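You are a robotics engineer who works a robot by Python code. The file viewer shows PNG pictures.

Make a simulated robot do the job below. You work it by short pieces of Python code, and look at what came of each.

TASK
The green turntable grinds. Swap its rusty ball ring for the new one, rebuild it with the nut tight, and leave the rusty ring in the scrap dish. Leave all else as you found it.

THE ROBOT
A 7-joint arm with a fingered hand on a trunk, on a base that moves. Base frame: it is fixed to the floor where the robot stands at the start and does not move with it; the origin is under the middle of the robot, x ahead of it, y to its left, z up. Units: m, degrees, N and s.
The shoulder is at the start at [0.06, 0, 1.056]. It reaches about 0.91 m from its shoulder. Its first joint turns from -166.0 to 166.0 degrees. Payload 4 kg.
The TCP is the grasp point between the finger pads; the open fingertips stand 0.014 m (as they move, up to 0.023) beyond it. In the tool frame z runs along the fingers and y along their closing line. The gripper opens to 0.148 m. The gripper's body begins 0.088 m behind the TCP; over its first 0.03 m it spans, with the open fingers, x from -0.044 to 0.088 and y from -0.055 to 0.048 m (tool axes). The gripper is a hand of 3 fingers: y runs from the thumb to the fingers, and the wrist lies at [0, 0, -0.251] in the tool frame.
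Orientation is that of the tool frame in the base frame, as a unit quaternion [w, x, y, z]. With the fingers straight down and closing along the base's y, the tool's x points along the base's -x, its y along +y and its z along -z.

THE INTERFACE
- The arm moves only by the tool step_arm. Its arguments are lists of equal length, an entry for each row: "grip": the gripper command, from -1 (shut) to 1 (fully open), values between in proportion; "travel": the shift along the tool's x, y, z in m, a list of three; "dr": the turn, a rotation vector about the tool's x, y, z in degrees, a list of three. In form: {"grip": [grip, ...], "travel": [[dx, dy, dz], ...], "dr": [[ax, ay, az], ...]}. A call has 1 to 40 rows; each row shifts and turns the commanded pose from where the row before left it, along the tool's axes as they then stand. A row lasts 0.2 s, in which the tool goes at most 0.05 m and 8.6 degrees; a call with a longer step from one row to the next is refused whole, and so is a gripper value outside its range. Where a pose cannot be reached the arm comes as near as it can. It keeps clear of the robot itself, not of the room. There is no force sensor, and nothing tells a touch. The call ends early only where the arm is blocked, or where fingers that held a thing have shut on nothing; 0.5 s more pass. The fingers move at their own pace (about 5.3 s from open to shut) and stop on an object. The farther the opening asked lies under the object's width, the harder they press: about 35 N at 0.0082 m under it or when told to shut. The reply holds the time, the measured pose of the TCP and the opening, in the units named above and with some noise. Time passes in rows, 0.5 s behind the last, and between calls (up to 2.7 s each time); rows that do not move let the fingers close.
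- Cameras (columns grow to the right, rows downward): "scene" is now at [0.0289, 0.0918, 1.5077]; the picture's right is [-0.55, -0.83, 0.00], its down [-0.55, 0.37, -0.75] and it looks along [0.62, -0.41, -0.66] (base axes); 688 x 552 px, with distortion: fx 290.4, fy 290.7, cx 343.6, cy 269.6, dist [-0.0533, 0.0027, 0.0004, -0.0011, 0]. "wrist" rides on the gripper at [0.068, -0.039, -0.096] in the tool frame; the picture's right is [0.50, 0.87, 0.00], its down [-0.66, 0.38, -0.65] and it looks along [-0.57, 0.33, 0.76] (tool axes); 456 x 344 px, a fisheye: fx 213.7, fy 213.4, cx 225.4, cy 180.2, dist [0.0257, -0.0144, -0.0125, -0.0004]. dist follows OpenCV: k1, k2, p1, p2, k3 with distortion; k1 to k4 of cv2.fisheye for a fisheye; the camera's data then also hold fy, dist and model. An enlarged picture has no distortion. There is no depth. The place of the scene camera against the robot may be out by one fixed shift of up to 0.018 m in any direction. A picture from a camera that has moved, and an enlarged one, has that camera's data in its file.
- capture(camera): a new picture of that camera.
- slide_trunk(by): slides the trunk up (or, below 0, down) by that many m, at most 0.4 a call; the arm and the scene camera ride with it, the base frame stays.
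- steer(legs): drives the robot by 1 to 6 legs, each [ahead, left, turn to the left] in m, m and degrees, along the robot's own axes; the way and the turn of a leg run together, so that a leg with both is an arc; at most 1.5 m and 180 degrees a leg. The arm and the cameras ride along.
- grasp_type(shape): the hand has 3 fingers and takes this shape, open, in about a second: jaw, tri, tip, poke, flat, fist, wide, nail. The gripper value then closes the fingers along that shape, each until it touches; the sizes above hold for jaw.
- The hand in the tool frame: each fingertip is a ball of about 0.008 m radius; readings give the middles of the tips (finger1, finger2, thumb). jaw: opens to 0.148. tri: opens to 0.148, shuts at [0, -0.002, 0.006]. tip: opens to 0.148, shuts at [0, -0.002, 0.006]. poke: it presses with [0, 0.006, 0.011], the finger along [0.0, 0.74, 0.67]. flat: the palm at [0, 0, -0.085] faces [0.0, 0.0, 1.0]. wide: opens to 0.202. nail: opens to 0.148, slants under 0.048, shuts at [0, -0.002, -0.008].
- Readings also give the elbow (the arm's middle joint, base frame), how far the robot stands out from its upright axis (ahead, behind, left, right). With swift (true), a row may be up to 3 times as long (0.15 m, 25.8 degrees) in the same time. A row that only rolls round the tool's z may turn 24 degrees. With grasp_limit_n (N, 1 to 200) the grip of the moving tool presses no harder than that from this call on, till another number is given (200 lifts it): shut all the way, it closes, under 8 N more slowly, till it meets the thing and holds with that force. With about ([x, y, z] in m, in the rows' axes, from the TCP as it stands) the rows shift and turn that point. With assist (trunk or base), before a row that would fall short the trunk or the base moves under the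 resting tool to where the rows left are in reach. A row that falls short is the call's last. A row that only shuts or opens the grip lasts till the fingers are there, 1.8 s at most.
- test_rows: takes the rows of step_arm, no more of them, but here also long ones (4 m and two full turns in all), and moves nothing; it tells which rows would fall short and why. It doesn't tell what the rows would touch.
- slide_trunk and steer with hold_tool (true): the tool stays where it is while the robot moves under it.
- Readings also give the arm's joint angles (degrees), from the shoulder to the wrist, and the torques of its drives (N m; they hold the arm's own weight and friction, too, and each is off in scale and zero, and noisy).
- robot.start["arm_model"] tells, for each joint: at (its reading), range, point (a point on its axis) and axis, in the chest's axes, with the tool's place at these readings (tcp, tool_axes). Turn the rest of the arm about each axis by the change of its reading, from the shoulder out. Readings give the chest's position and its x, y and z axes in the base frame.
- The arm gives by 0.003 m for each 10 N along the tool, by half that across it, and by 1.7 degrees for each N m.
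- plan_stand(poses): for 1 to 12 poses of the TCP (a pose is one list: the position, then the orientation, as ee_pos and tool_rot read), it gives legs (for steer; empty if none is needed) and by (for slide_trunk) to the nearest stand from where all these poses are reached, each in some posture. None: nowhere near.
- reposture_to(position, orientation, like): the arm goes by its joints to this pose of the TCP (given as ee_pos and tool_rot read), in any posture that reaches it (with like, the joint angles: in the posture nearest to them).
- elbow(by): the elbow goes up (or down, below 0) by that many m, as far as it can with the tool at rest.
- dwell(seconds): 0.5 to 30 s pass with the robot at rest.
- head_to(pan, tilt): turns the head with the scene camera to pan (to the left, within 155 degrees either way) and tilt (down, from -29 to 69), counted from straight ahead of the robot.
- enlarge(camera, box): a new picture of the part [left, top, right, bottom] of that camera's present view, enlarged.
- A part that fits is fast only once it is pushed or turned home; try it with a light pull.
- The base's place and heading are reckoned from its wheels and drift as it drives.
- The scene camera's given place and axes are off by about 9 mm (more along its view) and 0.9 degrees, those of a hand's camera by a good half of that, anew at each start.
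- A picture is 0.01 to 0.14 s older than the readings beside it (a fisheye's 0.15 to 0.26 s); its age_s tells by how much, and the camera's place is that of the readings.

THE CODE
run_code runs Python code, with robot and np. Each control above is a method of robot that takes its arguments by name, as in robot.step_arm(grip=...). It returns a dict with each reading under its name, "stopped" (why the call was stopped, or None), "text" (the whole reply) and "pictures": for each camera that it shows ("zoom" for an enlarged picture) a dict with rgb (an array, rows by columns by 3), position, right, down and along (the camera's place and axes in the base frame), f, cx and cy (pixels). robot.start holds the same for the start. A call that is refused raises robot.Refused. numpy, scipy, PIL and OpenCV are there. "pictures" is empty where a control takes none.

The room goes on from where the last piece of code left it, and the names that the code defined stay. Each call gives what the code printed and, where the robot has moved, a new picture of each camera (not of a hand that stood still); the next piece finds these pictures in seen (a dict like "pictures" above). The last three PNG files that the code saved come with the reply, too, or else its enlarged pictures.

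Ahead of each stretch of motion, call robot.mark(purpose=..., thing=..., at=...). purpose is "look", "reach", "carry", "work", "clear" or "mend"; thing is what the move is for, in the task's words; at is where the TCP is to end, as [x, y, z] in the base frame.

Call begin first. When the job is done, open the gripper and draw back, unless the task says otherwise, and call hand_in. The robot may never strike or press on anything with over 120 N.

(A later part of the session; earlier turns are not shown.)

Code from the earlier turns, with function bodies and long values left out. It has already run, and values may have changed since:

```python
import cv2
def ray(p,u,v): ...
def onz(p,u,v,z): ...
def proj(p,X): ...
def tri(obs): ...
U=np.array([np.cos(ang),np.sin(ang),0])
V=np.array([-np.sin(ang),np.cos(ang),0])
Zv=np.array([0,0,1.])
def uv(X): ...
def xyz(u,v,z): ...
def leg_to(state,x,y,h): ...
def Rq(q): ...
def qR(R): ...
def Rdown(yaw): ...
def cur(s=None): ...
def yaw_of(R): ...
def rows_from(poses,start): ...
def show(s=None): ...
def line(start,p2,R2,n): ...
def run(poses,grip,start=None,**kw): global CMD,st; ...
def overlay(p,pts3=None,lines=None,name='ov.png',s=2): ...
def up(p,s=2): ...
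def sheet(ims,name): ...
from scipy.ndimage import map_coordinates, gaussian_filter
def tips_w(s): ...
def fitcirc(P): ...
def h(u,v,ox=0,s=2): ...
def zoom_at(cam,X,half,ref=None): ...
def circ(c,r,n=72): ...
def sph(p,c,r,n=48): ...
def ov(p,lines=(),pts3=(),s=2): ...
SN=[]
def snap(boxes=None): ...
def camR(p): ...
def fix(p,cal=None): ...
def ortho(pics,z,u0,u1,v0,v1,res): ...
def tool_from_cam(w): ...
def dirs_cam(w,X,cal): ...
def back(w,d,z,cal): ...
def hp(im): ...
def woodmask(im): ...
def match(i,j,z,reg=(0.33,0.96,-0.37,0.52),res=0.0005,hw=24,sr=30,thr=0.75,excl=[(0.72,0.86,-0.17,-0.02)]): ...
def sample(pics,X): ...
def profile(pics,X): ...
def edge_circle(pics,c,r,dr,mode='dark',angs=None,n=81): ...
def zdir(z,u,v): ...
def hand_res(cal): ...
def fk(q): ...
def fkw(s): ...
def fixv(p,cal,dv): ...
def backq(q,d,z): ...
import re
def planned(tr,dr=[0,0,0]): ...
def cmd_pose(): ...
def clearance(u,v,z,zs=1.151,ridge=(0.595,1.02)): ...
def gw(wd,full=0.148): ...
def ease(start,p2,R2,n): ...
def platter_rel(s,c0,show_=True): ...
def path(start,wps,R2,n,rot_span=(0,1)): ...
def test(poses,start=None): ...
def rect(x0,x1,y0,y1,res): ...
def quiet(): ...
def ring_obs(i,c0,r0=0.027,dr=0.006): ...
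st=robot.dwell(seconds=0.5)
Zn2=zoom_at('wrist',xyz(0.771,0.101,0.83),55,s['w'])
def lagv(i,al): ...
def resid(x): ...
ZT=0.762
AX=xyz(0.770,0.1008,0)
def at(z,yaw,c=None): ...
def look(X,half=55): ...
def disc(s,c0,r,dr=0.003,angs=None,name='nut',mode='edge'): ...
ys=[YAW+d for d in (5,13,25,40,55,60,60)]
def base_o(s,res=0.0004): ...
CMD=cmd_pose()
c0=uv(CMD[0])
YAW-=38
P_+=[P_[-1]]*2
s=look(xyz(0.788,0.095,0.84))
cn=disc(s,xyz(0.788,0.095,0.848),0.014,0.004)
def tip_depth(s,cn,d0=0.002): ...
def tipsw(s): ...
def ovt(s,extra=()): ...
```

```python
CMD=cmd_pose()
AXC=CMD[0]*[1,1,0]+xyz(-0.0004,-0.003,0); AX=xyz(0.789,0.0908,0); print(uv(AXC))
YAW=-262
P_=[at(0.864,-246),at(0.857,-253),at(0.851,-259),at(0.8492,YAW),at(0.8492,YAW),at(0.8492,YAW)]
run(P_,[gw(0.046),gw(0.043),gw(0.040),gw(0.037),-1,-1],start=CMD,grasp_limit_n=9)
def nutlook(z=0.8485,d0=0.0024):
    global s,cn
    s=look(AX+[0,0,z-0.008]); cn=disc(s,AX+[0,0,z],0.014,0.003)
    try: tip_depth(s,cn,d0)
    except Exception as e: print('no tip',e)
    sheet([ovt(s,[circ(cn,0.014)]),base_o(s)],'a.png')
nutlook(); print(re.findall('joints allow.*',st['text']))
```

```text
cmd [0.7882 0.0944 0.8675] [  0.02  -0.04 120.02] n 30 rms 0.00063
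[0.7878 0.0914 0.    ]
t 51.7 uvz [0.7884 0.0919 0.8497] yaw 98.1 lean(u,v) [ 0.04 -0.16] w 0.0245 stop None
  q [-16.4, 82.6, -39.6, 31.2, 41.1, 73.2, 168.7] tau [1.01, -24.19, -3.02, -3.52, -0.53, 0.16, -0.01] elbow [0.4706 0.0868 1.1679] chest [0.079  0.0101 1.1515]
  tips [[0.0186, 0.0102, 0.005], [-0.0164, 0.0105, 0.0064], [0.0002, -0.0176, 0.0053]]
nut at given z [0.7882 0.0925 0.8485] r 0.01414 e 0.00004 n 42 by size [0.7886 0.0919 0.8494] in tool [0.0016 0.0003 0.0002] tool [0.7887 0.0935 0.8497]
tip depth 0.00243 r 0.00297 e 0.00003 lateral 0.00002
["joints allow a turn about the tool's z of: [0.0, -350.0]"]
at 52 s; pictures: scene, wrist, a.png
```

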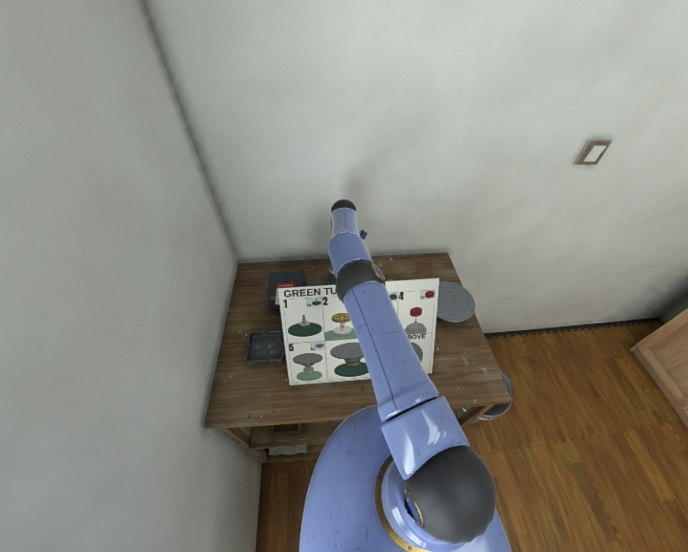

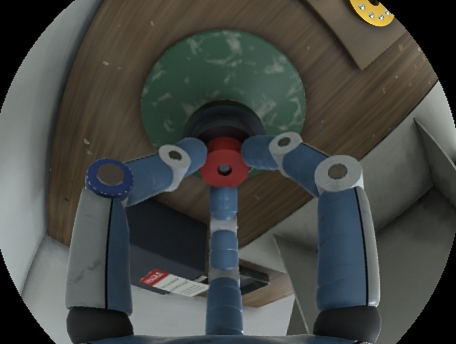

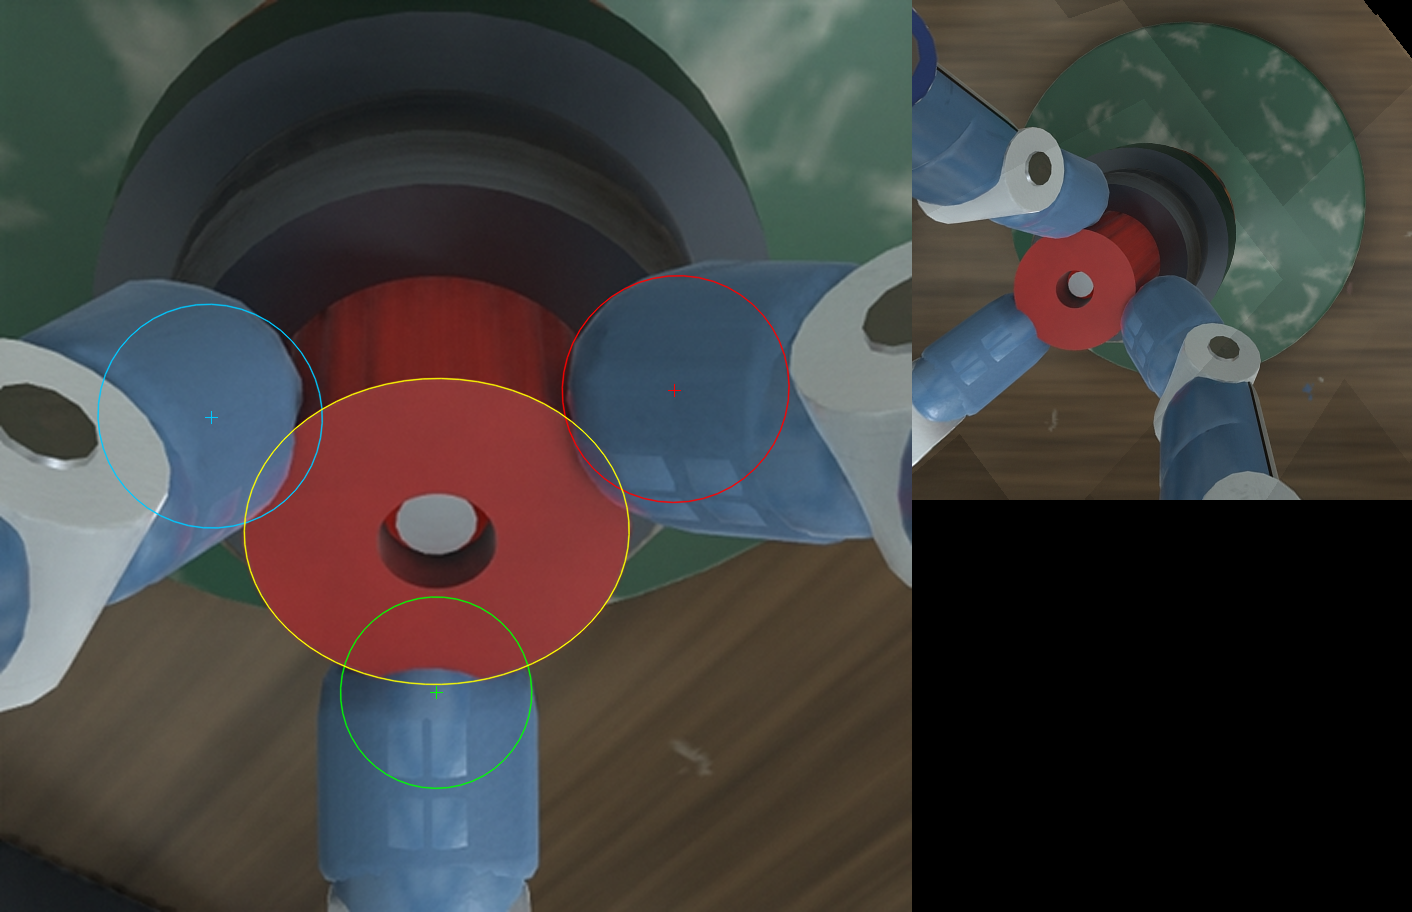

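```python
robot.mark(purpose="work",thing="nut",at=at(0.85,0)[0].tolist())
ZN=0.8492
def turn(total,pitch,grip,step=20,tail=1,**kw):
    global YAW,ZN
    n=int(np.ceil(abs(total)/step))+1; w=np.ones(n); w[0]=w[-1]=0.5; ds=np.cumsum(w)/w.sum()*total
    P_=[at(ZN+pitch*d/360,YAW+d) for d in ds]; P_+=[P_[-1]]*tail
    run(P_,grip,start=CMD,**kw); YAW+=total; ZN+=pitch*total/360
turn(90,0.0,gw(0.021),step=15)
nutlook(0.849,0.0028)
```

```text
t 53.8 uvz [0.7873 0.0909 0.8496] yaw -172.2 lean(u,v) [ 0.03 -0.11] w 0.025 stop None
  q [-14.0, 80.6, -28.1, 32.1, 29.4, 71.0, 81.4] tau [0.14, -23.9, -1.74, -5.28, 0.11, -0.54, 0.02] elbow [0.4731 0.078  1.1753] chest [0.0787 0.0099 1.1516]
  tips [[0.0186, 0.0102, 0.005], [-0.0173, 0.0102, 0.0065], [0.0002, -0.0176, 0.0053]]
nut at given z [0.7896 0.091  0.849 ] r 0.01402 e 0.00004 n 43 by size [0.7897 0.0911 0.8491] in tool [ 0.0011  0.0002 -0.0002] tool [0.7886 0.0911 0.8489]
tip depth 0.00241 r 0.00286 e 0.00016 lateral 0.00001
at 54 s; pictures: scene, wrist, a.png
```

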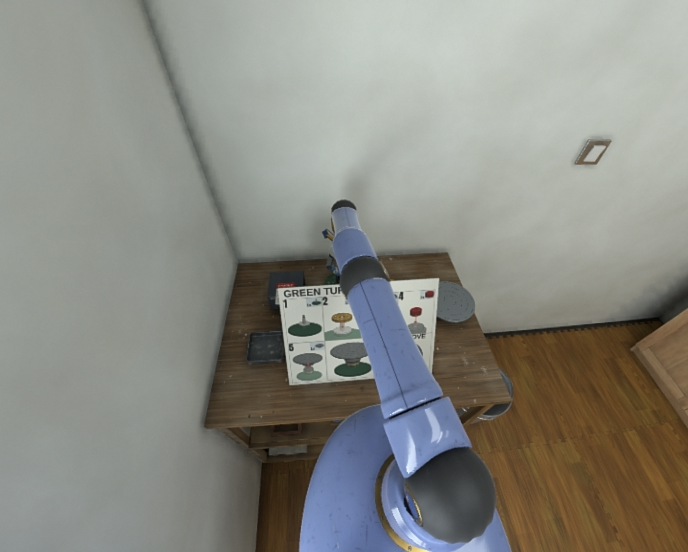

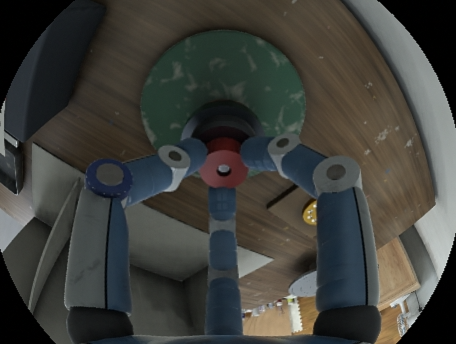

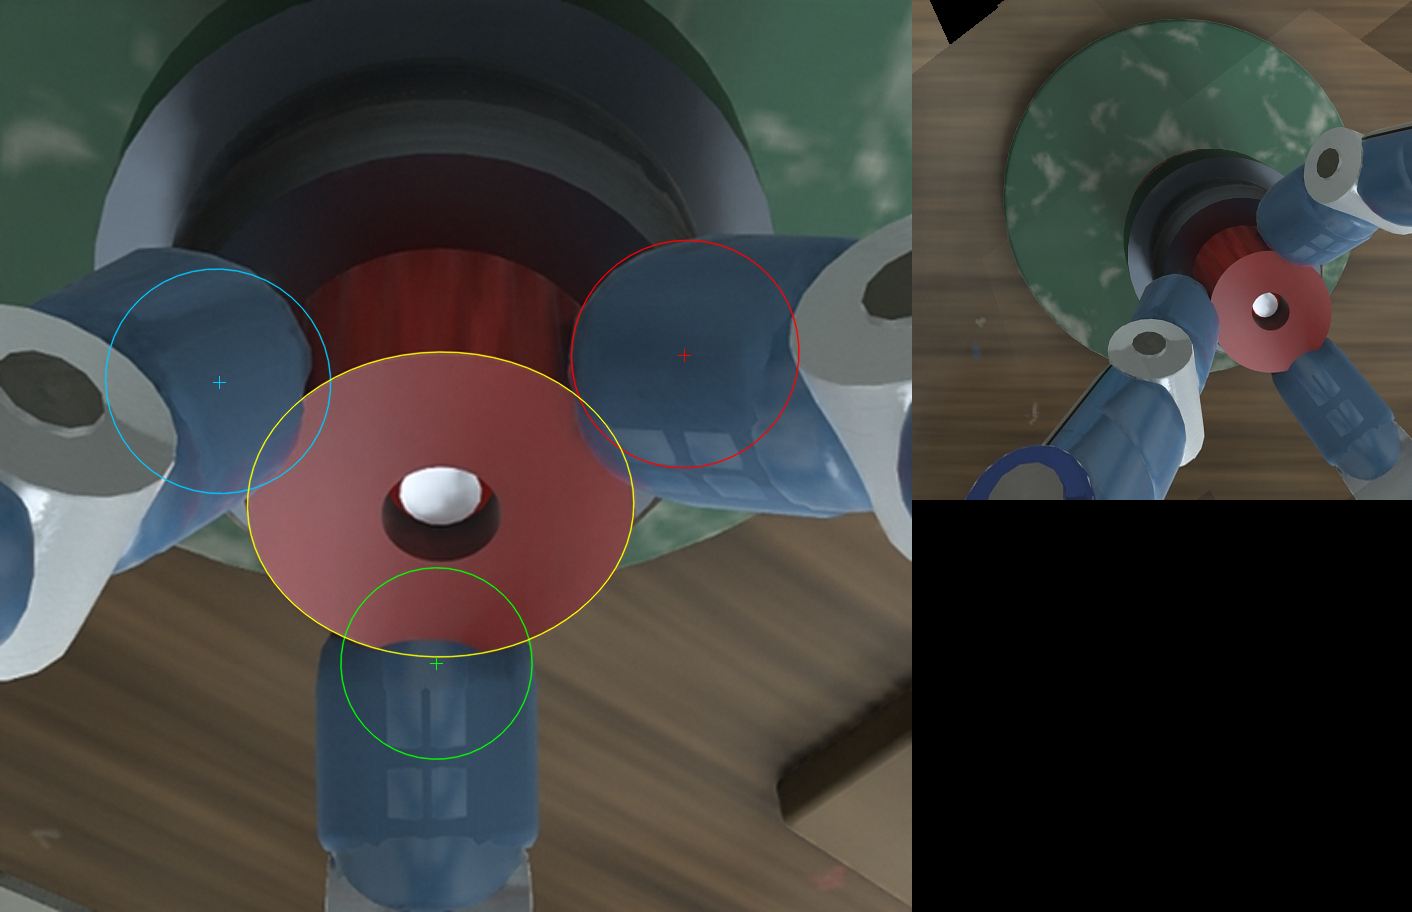

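```python
def tip_depth(s,cn,d0=None):
    z=fix(s['z']); o=z['position']; hd=(cn-o)*[1,1,0]; hd/=np.linalg.norm(hd); a0=np.degrees(np.arctan2(hd@V,hd@U))
    ds=np.arange(0.001,0.0115,0.00002); sc=np.zeros(len(ds))
    for a_ in np.radians(a0+np.arange(-40,41,5)):
        e=np.cos(a_)*U+np.sin(a_)*V; I=profile([z],cn+0.00297*e-np.outer(ds,Zv)); sc+=np.gradient(gaussian_filter(I[:,1],4))
    d=ds[sc.argmax()]; print('tip depth %.5f (strength %.1f)'%(d,sc.max())); return d
for i,c in ((11,xyz(0.77,0.1002,0.848)),(12,xyz(0.7716,0.1008,0.8474)),(14,xyz(0.789,0.0907,0.8494)),(15,xyz(0.7886,0.0919,0.8494)),(16,cn)):
    c=disc(SN[i],c,0.014,0.002); tip_depth(SN[i],c)
```

```text
nut at given z [0.7698 0.1003 0.848 ] r 0.01403 e 0.00004 n 55 by size [0.7699 0.1002 0.8482] in tool [0.0004 0.     0.0235] tool [0.7697 0.1007 0.8717]
tip depth 0.00204 (strength 68.2)
nut at given z [0.7715 0.1008 0.8474] r 0.01400 e 0.00005 n 37 by size [0.7715 0.1009 0.8474] in tool [0.0003 0.0006 0.0004] tool [0.772  0.1012 0.8478]
tip depth 0.00208 (strength 76.1)
nut at given z [0.789  0.0908 0.8494] r 0.01401 e 0.00003 n 50 by size [0.789  0.0907 0.8495] in tool [0.0026 0.0018 0.019 ] tool [0.7893 0.0939 0.8684]
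tip depth 0.00240 (strength 73.7)
nut at given z [0.7886 0.0919 0.8494] r 0.01401 e 0.00003 n 42 by size [0.7886 0.0919 0.8495] in tool [0.0016 0.0003 0.0002] tool [0.7887 0.0935 0.8497]
tip depth 0.00244 (strength 79.2)
nut at given z [0.7897 0.0911 0.8491] r 0.01400 e 0.00004 n 43 by size [0.7897 0.0911 0.8491] in tool [ 0.0011  0.0002 -0.0002] tool [0.7886 0.0911 0.8489]
tip depth 0.00270 (strength 83.1)
at 54 s; pictures: none, as the robot has not moved
```

```python
turn(255,0.0025,gw(0.021),step=23)
nutlook(0.85); print(re.findall('joints allow.*',st['text']),YAW,ZN)
```

```text
t 56.8 uvz [0.7892 0.0929 0.8504] yaw 83.4 lean(u,v) [0.07 0.09] w 0.0238 stop None
  q [-6.1, 78.5, 1.9, 32.4, -2.0, 68.9, -165.7] tau [-0.32, -25.07, 0.62, -5.09, 0.06, 0.6, 0.02] elbow [0.4749 0.0483 1.1828] chest [0.0793 0.0099 1.1519]
  tips [[0.0186, 0.0102, 0.005], [-0.0159, 0.0091, 0.0058], [0.0005, -0.019, 0.0069]]
nut at given z [0.7882 0.0912 0.85  ] r 0.01389 e 0.00005 n 42 by size [0.788  0.0918 0.8493] in tool [ 0.0013 -0.0002  0.0005] tool [0.788  0.0931 0.8498]
tip depth 0.00358 (strength 62.4)
["joints allow a turn about the tool's z of: [350.0, -10.0]"] 83 0.8509708333333333
at 57 s; pictures: scene, wrist, a.png
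```

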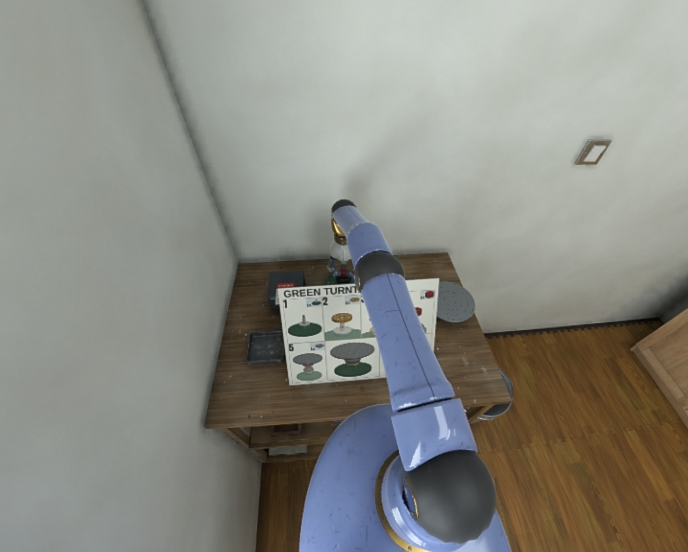

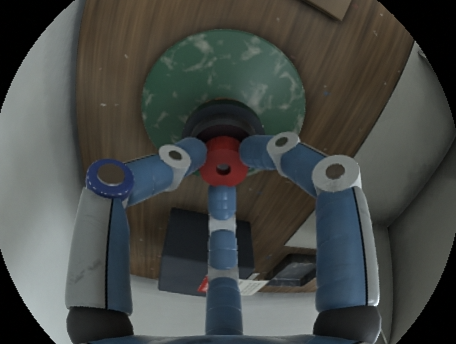

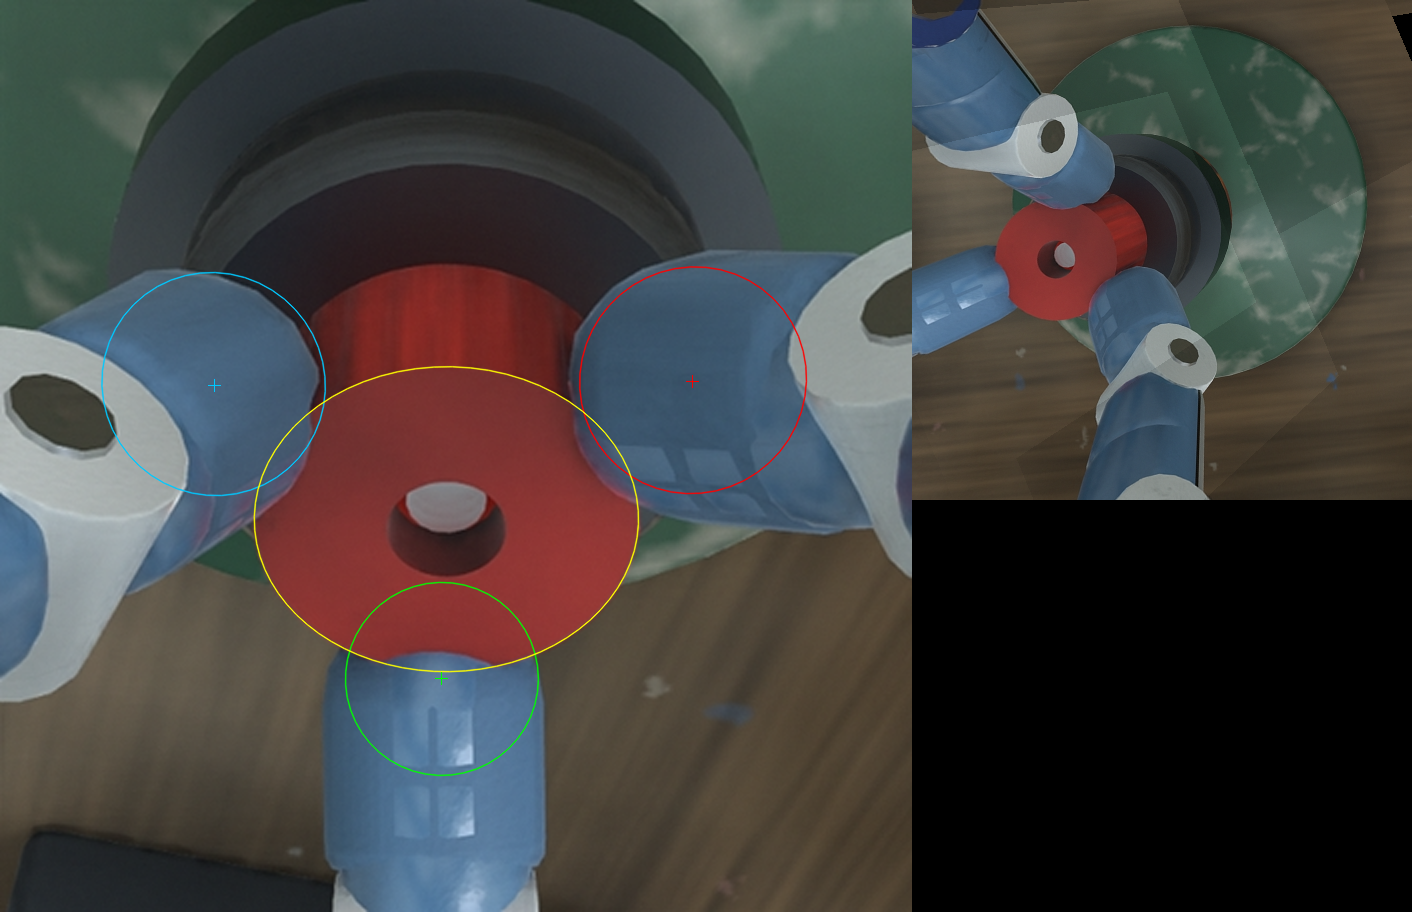

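```python
def rewind(total,z,g_open=0.037,g_close=0.021,step=23.5,**kw):
    global YAW,ZN
    n=int(np.ceil(abs(total)/step))+1; w=np.ones(n); w[0]=w[-1]=0.5; ds=np.cumsum(w)/w.sum()
    P_=[CMD]+[at(ZN+(z-ZN)*d,YAW+total*d) for d in ds]; P_+=[P_[-1]]*2
    run(P_,[gw(g_open)]*(n+1)+[gw(g_close)]*2,start=CMD,**kw); YAW+=total; ZN=z
rewind(-343,0.8500)
assert 0.0225<st['grip_width']<0.029 and not st['stopped']
turn(345,0.0024,gw(0.021),step=23.5)
nutlook(0.851); print(YAW,ZN)
```

```text
t 63.0 uvz [0.7896 0.0933 0.8484] yaw 100.0 lean(u,v) [-0.2   0.11] w 0.0256 stop None
  q [-16.2, 83.2, -40.6, 30.4, 42.4, 73.9, 166.7] tau [-0.43, -26.57, -2.5, -5.27, 0.18, -0.24, -0.02] elbow [0.4693 0.085  1.1607] chest [0.0792 0.0098 1.1519]
  tips [[0.0169, 0.0102, 0.0057], [-0.0164, 0.0092, 0.0056], [0.0003, -0.0193, 0.0048]]
t 66.7 uvz [0.7889 0.0911 0.8503] yaw 85.0 lean(u,v) [-0.02 -0.41] w 0.026 stop None
  q [-6.2, 79.2, 1.9, 30.9, -2.2, 69.9, -167.2] tau [-0.82, -30.04, 0.51, -8.38, 0.15, -0.38, 0.01] elbow [0.4749 0.0546 1.1784] chest [0.0793 0.0099 1.1515]
  tips [[0.0165, 0.0105, 0.0051], [-0.0163, 0.01, 0.005], [0.0003, -0.0193, 0.0048]]
nut at given z [0.7905 0.091  0.851 ] r 0.01395 e 0.00004 n 44 by size [0.7904 0.0913 0.8507] in tool [ 0.001  -0.     -0.0007] tool [0.7904 0.0923 0.8499]
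tip depth 0.00482 (strength 39.0)
85 0.8523
at 67 s; pictures: scene, wrist, a.png
```

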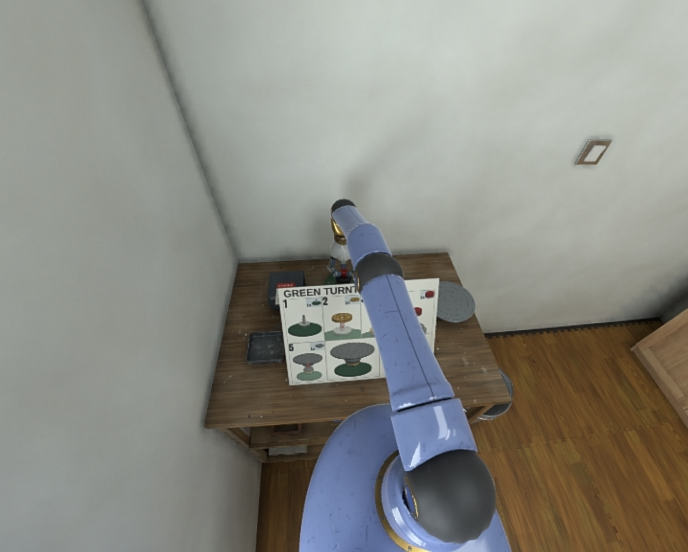

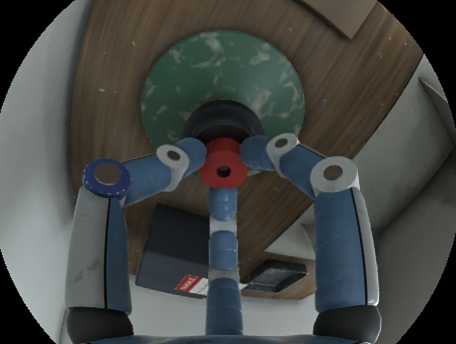

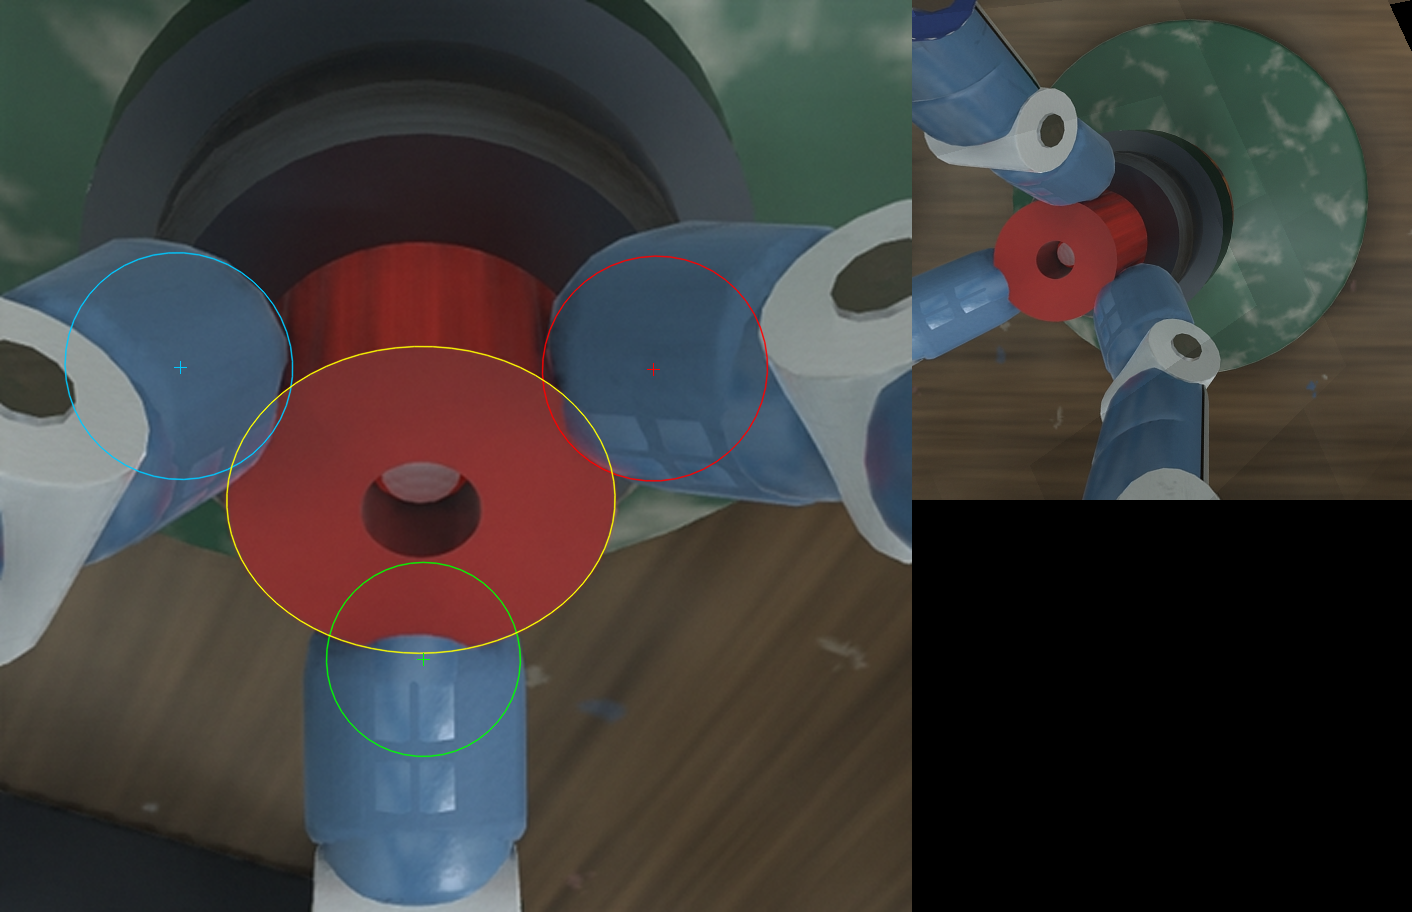

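```python
rewind(-345,0.8510)
assert 0.0225<st['grip_width']<0.029 and not st['stopped']
turn(345,0.0014,gw(0.021),step=23.5)
nutlook(0.852); print(YAW,ZN)
```

```text
t 72.4 uvz [0.7885 0.091  0.8504] yaw 100.0 lean(u,v) [-0.1   0.06] w 0.0263 stop None
  q [-16.1, 81.9, -38.3, 31.6, 39.9, 73.2, 166.8] tau [-0.53, -25.6, -2.26, -5.16, 0.11, -0.39, -0.01] elbow [0.47   0.0853 1.1685] chest [0.0793 0.0113 1.1488]
  tips [[0.0165, 0.0105, 0.0051], [-0.017, 0.0103, 0.004], [0.0003, -0.0193, 0.0048]]
t 76.0 uvz [0.7879 0.0901 0.8513] yaw 85.0 lean(u,v) [-0.2  -0.28] w 0.0267 stop None
  q [-6.3, 79.2, 1.3, 30.8, -1.5, 70.2, -167.5] tau [-0.16, -25.61, 0.57, -6.73, 0.06, -0.28, -0.01] elbow [0.4736 0.05   1.1779] chest [0.0793 0.0111 1.1518]
  tips [[0.0175, 0.0089, 0.0049], [-0.0161, 0.0091, 0.0053], [0.0003, -0.0193, 0.0048]]
nut at given z [0.7894 0.0906 0.852 ] r 0.01398 e 0.00004 n 44 by size [0.7893 0.0907 0.8518] in tool [ 0.0012 -0.0005 -0.0007] tool [0.789  0.092  0.8511]
tip depth 0.00592 (strength 24.8)
85 0.8523416666666667
at 76 s; pictures: scene, wrist, a.png
```

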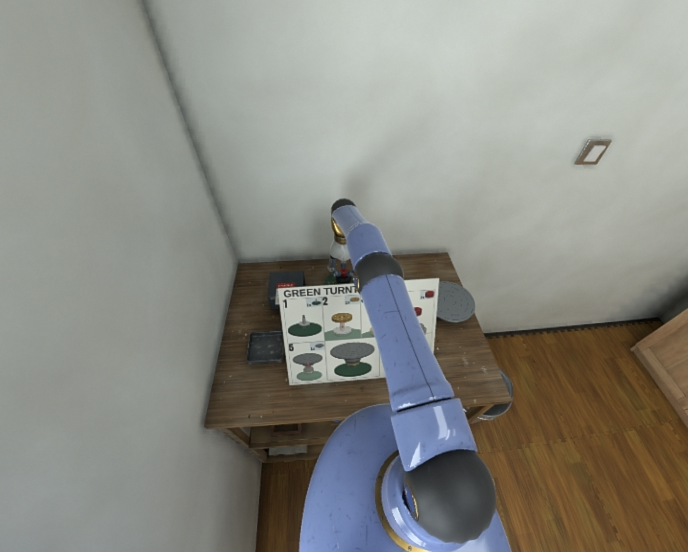

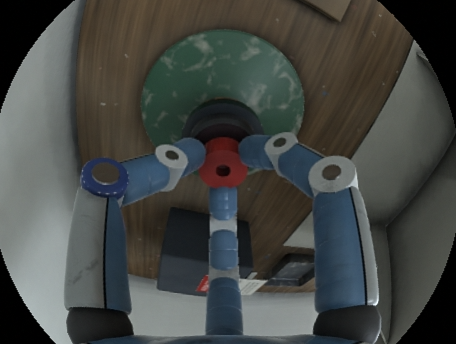

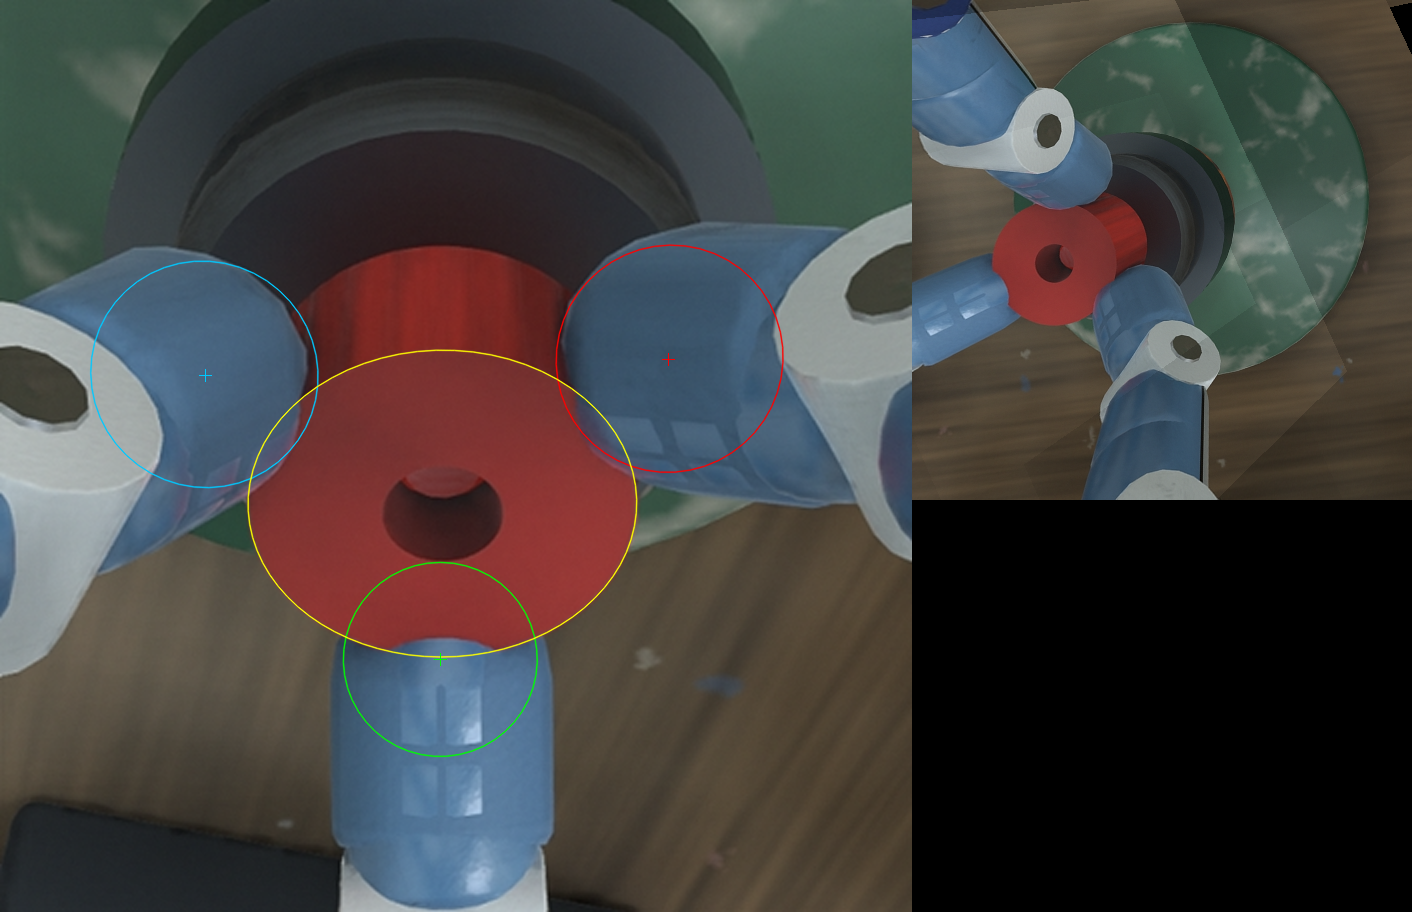

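```python
rewind(-345,0.8523)
assert 0.0225<st['grip_width']<0.029 and not st['stopped']
turn(345,0.0016,gw(0.021),step=23.5)
nutlook(0.853); print(YAW,ZN)
```

```text
t 81.8 uvz [0.788  0.09   0.8516] yaw 100.2 lean(u,v) [0.16 0.05] w 0.0267 stop None
  q [-16.2, 81.9, -38.0, 31.8, 39.6, 72.9, 166.8] tau [-0.47, -24.29, -2.12, -5.12, 0.13, 0.0, -0.01] elbow [0.4716 0.0845 1.169 ] chest [0.0793 0.011  1.152 ]
  tips [[0.0182, 0.0106, 0.0047], [-0.0166, 0.0098, 0.0054], [0.0003, -0.0193, 0.0048]]
t 85.7 uvz [0.7891 0.093  0.8542] yaw 85.0 lean(u,v) [0. 0.] w 0.0268 stop None
  q [-6.0, 78.4, 2.1, 31.9, -2.1, 69.6, -167.3] tau [-0.37, -24.51, 0.5, -5.59, 0.21, -0.19, 0.06] elbow [0.4754 0.0499 1.1851] chest [0.0792 0.011  1.1518]
  tips [[0.0179, 0.0087, 0.0057], [-0.0154, 0.0092, 0.0048], [-0.0001, -0.0192, 0.0052]]
nut at given z [0.7893 0.0939 0.853 ] r 0.01438 e 0.00004 n 43 by size [0.7901 0.0921 0.8556] in tool [ 0.0013 -0.0006 -0.0005] tool [0.7897 0.0934 0.8551]
tip depth 0.00976 (strength 9.9)
85 0.8538333333333333
at 86 s; pictures: scene, wrist, a.png
```

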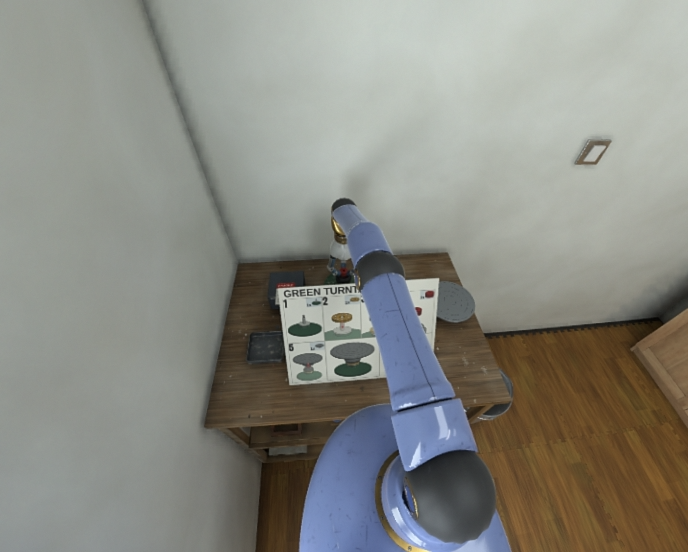

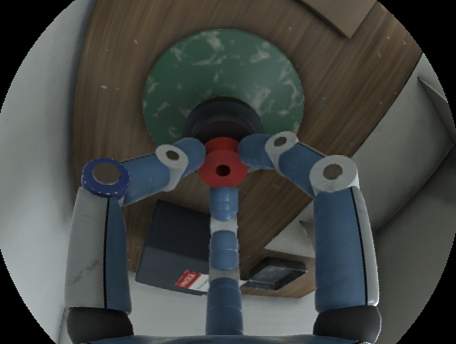

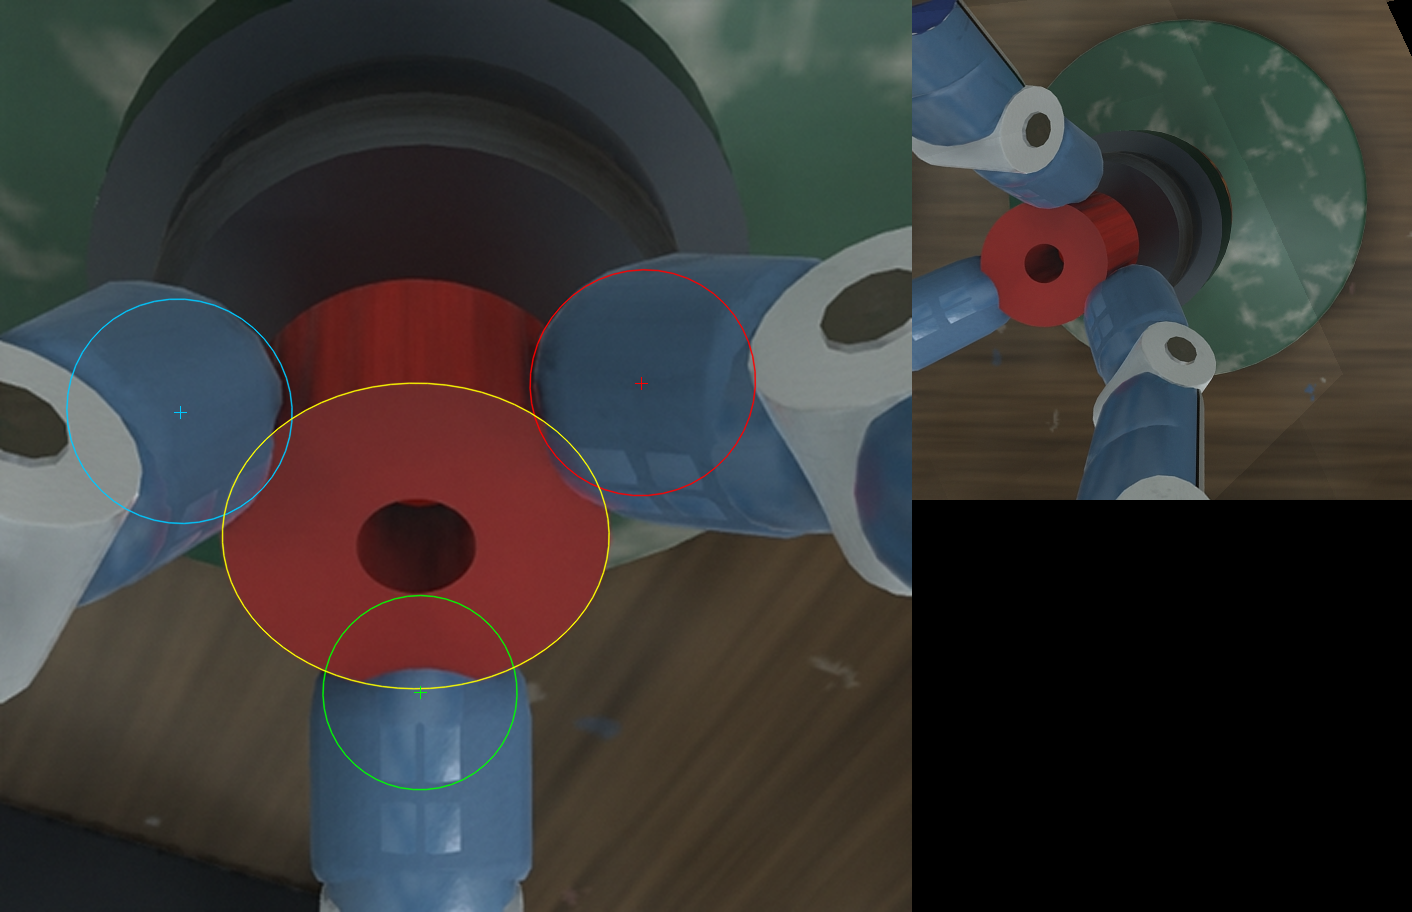

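```python
robot.mark(purpose="carry",thing="nut",at=xyz(0.69,-0.06,0.777).tolist())
run([at(z,85) for z in (0.856,0.859)],gw(0.021),start=CMD)
if st['joint torques'][1]>-27:
    run([at(z,85) for z in (0.865,0.873,0.878,0.878)],gw(0.021),start=CMD)
s=look(AX+[0,0,0.855],65); cn=disc(s,AX+[0,0,CMD[0][2]+0.001],0.014,0.003)
sheet([ovt(s,[circ(cn,0.014)])],'a.png')
def gridmap(i,reg=(0.55,0.95,-0.25,0.45),z=None,res=0.0005):
    O,_=ortho([fix(z_) for z_ in SN[i]['zs']],z or ZT,*reg,res); O=O.copy()
    for u in np.arange(np.ceil(reg[0]/0.05)*0.05,reg[1],0.05):
        r=int(round((reg[1]-u)/res)); cv2.line(O,(0,r),(O.shape[1],r),(255,255,255),1); cv2.putText(O,'%.2f'%u,(2,r-3),0,0.5,(255,255,0),1)
    for v in np.arange(np.ceil(reg[2]/0.05)*0.05,reg[3],0.05):
        c=int(round((reg[3]-v)/res)); cv2.line(O,(c,0),(c,O.shape[0]),(255,255,255),1); cv2.putText(O,'%.2f'%v,(c+2,14),0,0.5,(255,255,0),1)
    return O
sheet([gridmap(14)],'b.png')
```

```text
t 86.4 uvz [0.7893 0.0909 0.8601] yaw 85.0 lean(u,v) [0.16 0.02] w 0.0269 stop None
  q [-5.9, 77.8, 2.2, 32.3, -2.1, 69.9, -167.3] tau [0.02, -23.6, 0.36, -5.75, -0.02, 0.06, 0.03] elbow [0.4734 0.0498 1.1892] chest [0.0792 0.011  1.1518]
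  tips [[0.0181, 0.0099, 0.0047], [-0.0165, 0.008, 0.0051], [-0.0001, -0.0192, 0.0052]]
t 88.0 uvz [0.7874 0.0917 0.878 ] yaw 84.9 lean(u,v) [0.07 0.09] w 0.0269 stop None
  q [-5.9, 75.4, 2.3, 33.9, -2.2, 70.7, -167.2] tau [-0.16, -23.52, 0.15, -5.97, -0.03, -0.04, 0.02] elbow [0.4705 0.0466 1.2007] chest [0.0793 0.0111 1.1518]
  tips [[0.0181, 0.0099, 0.0047], [-0.0165, 0.008, 0.0051], [-0.0001, -0.0192, 0.0052]]
nut at given z [0.7893 0.0915 0.879 ] r 0.01372 e 0.00006 n 43 by size [0.7886 0.0929 0.8771] in tool [ 0.0007 -0.0004 -0.0001] tool [0.7883 0.0937 0.8769]
at 88 s; pictures: scene, wrist, a.png, b.png
```

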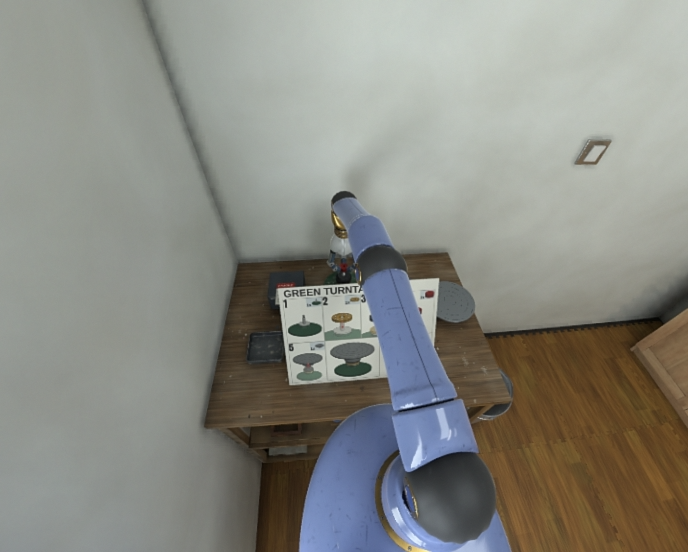

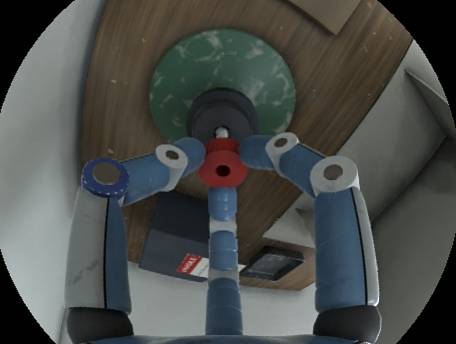

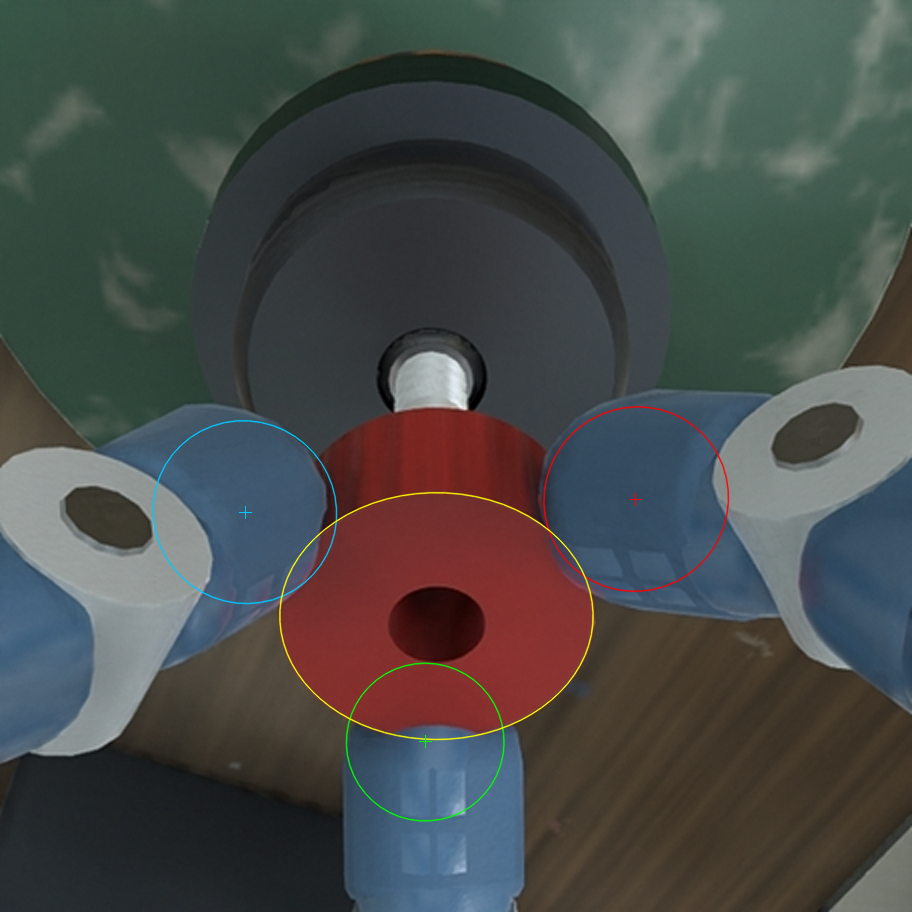

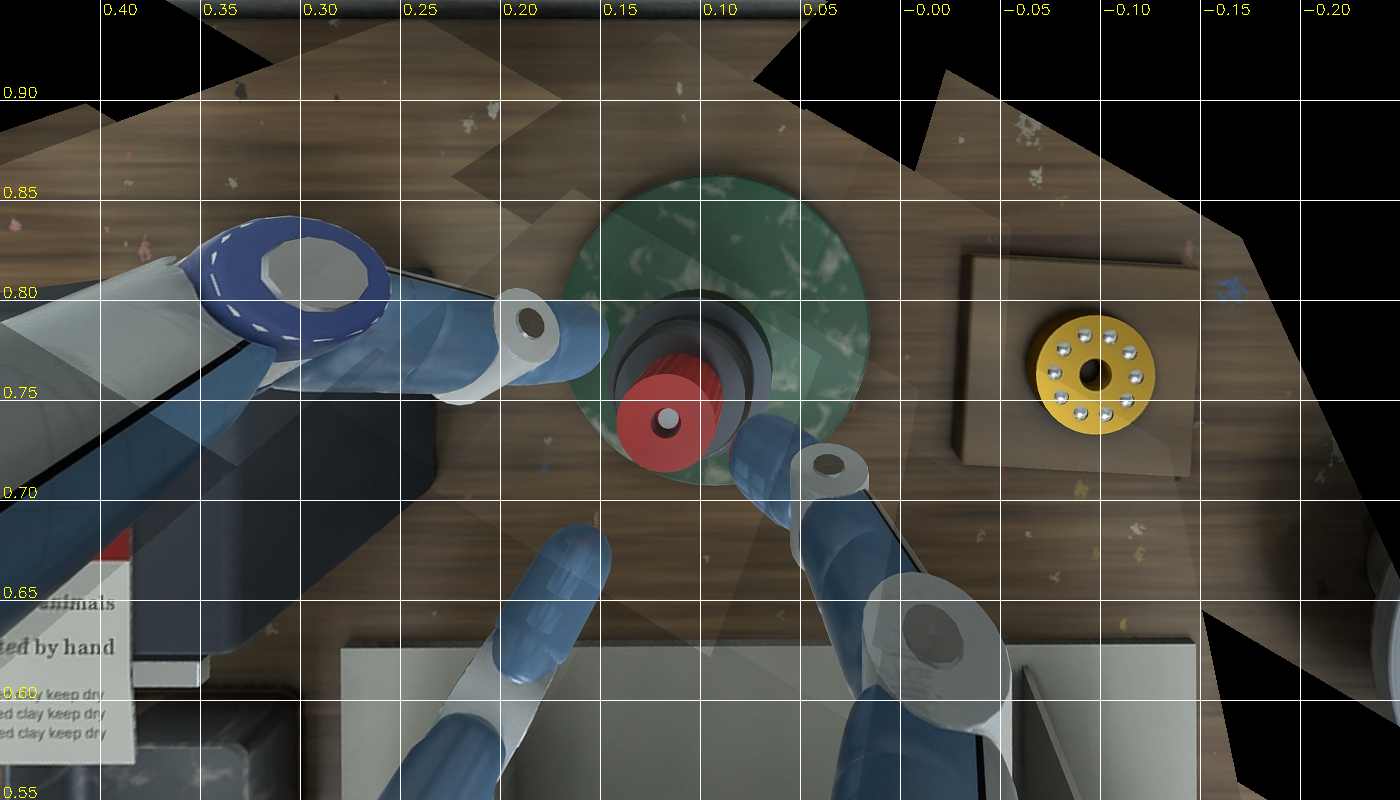

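```python
P_=path(CMD,[(0.745,0.02,0.872),(0.695,-0.065,0.83),(0.685,-0.085,0.783)],Rdown(30),12)
P_+=[(xyz(0.685,-0.085,z),Rdown(30)) for z in (0.779,0.777,0.777)]
if test(P_): run(P_,gw(0.021),start=CMD)
s=look(xyz(0.685,-0.085,0.77),65); cn=disc(s,xyz(0.685,-0.085,0.777),0.014,0.003)
sheet([ovt(s,[circ(cn,0.014)])],'a.png'); sheet([zoom_at('scene',xyz(0.62,-0.06,1.03),60)['rgb']],'b.png')
```

```text
max step 0.0258 5.8
every row is in reach
t 91.1 uvz [ 0.6845 -0.0865  0.7779] yaw 29.8 lean(u,v) [ 0.05 -0.1 ] w 0.0266 stop None
  q [5.0, 66.0, -9.0, 75.5, 13.1, 39.3, -138.2] tau [0.08, -21.91, -0.66, -3.74, -0.02, -0.06, 0.0] elbow [ 0.4575 -0.0188  1.2522] chest [0.0792 0.011  1.1518]
  tips [[0.0181, 0.0099, 0.0047], [-0.0165, 0.008, 0.0051], [-0.0001, -0.0192, 0.0052]]
nut at given z [ 0.686  -0.0864  0.777 ] r 0.01404 e 0.00004 n 46 by size [ 0.6859 -0.0866  0.7773] in tool [ 0.001  -0.0006 -0.0005] tool [ 0.6864 -0.0856  0.7768]
at 91 s; pictures: scene, wrist, a.png, b.png
```

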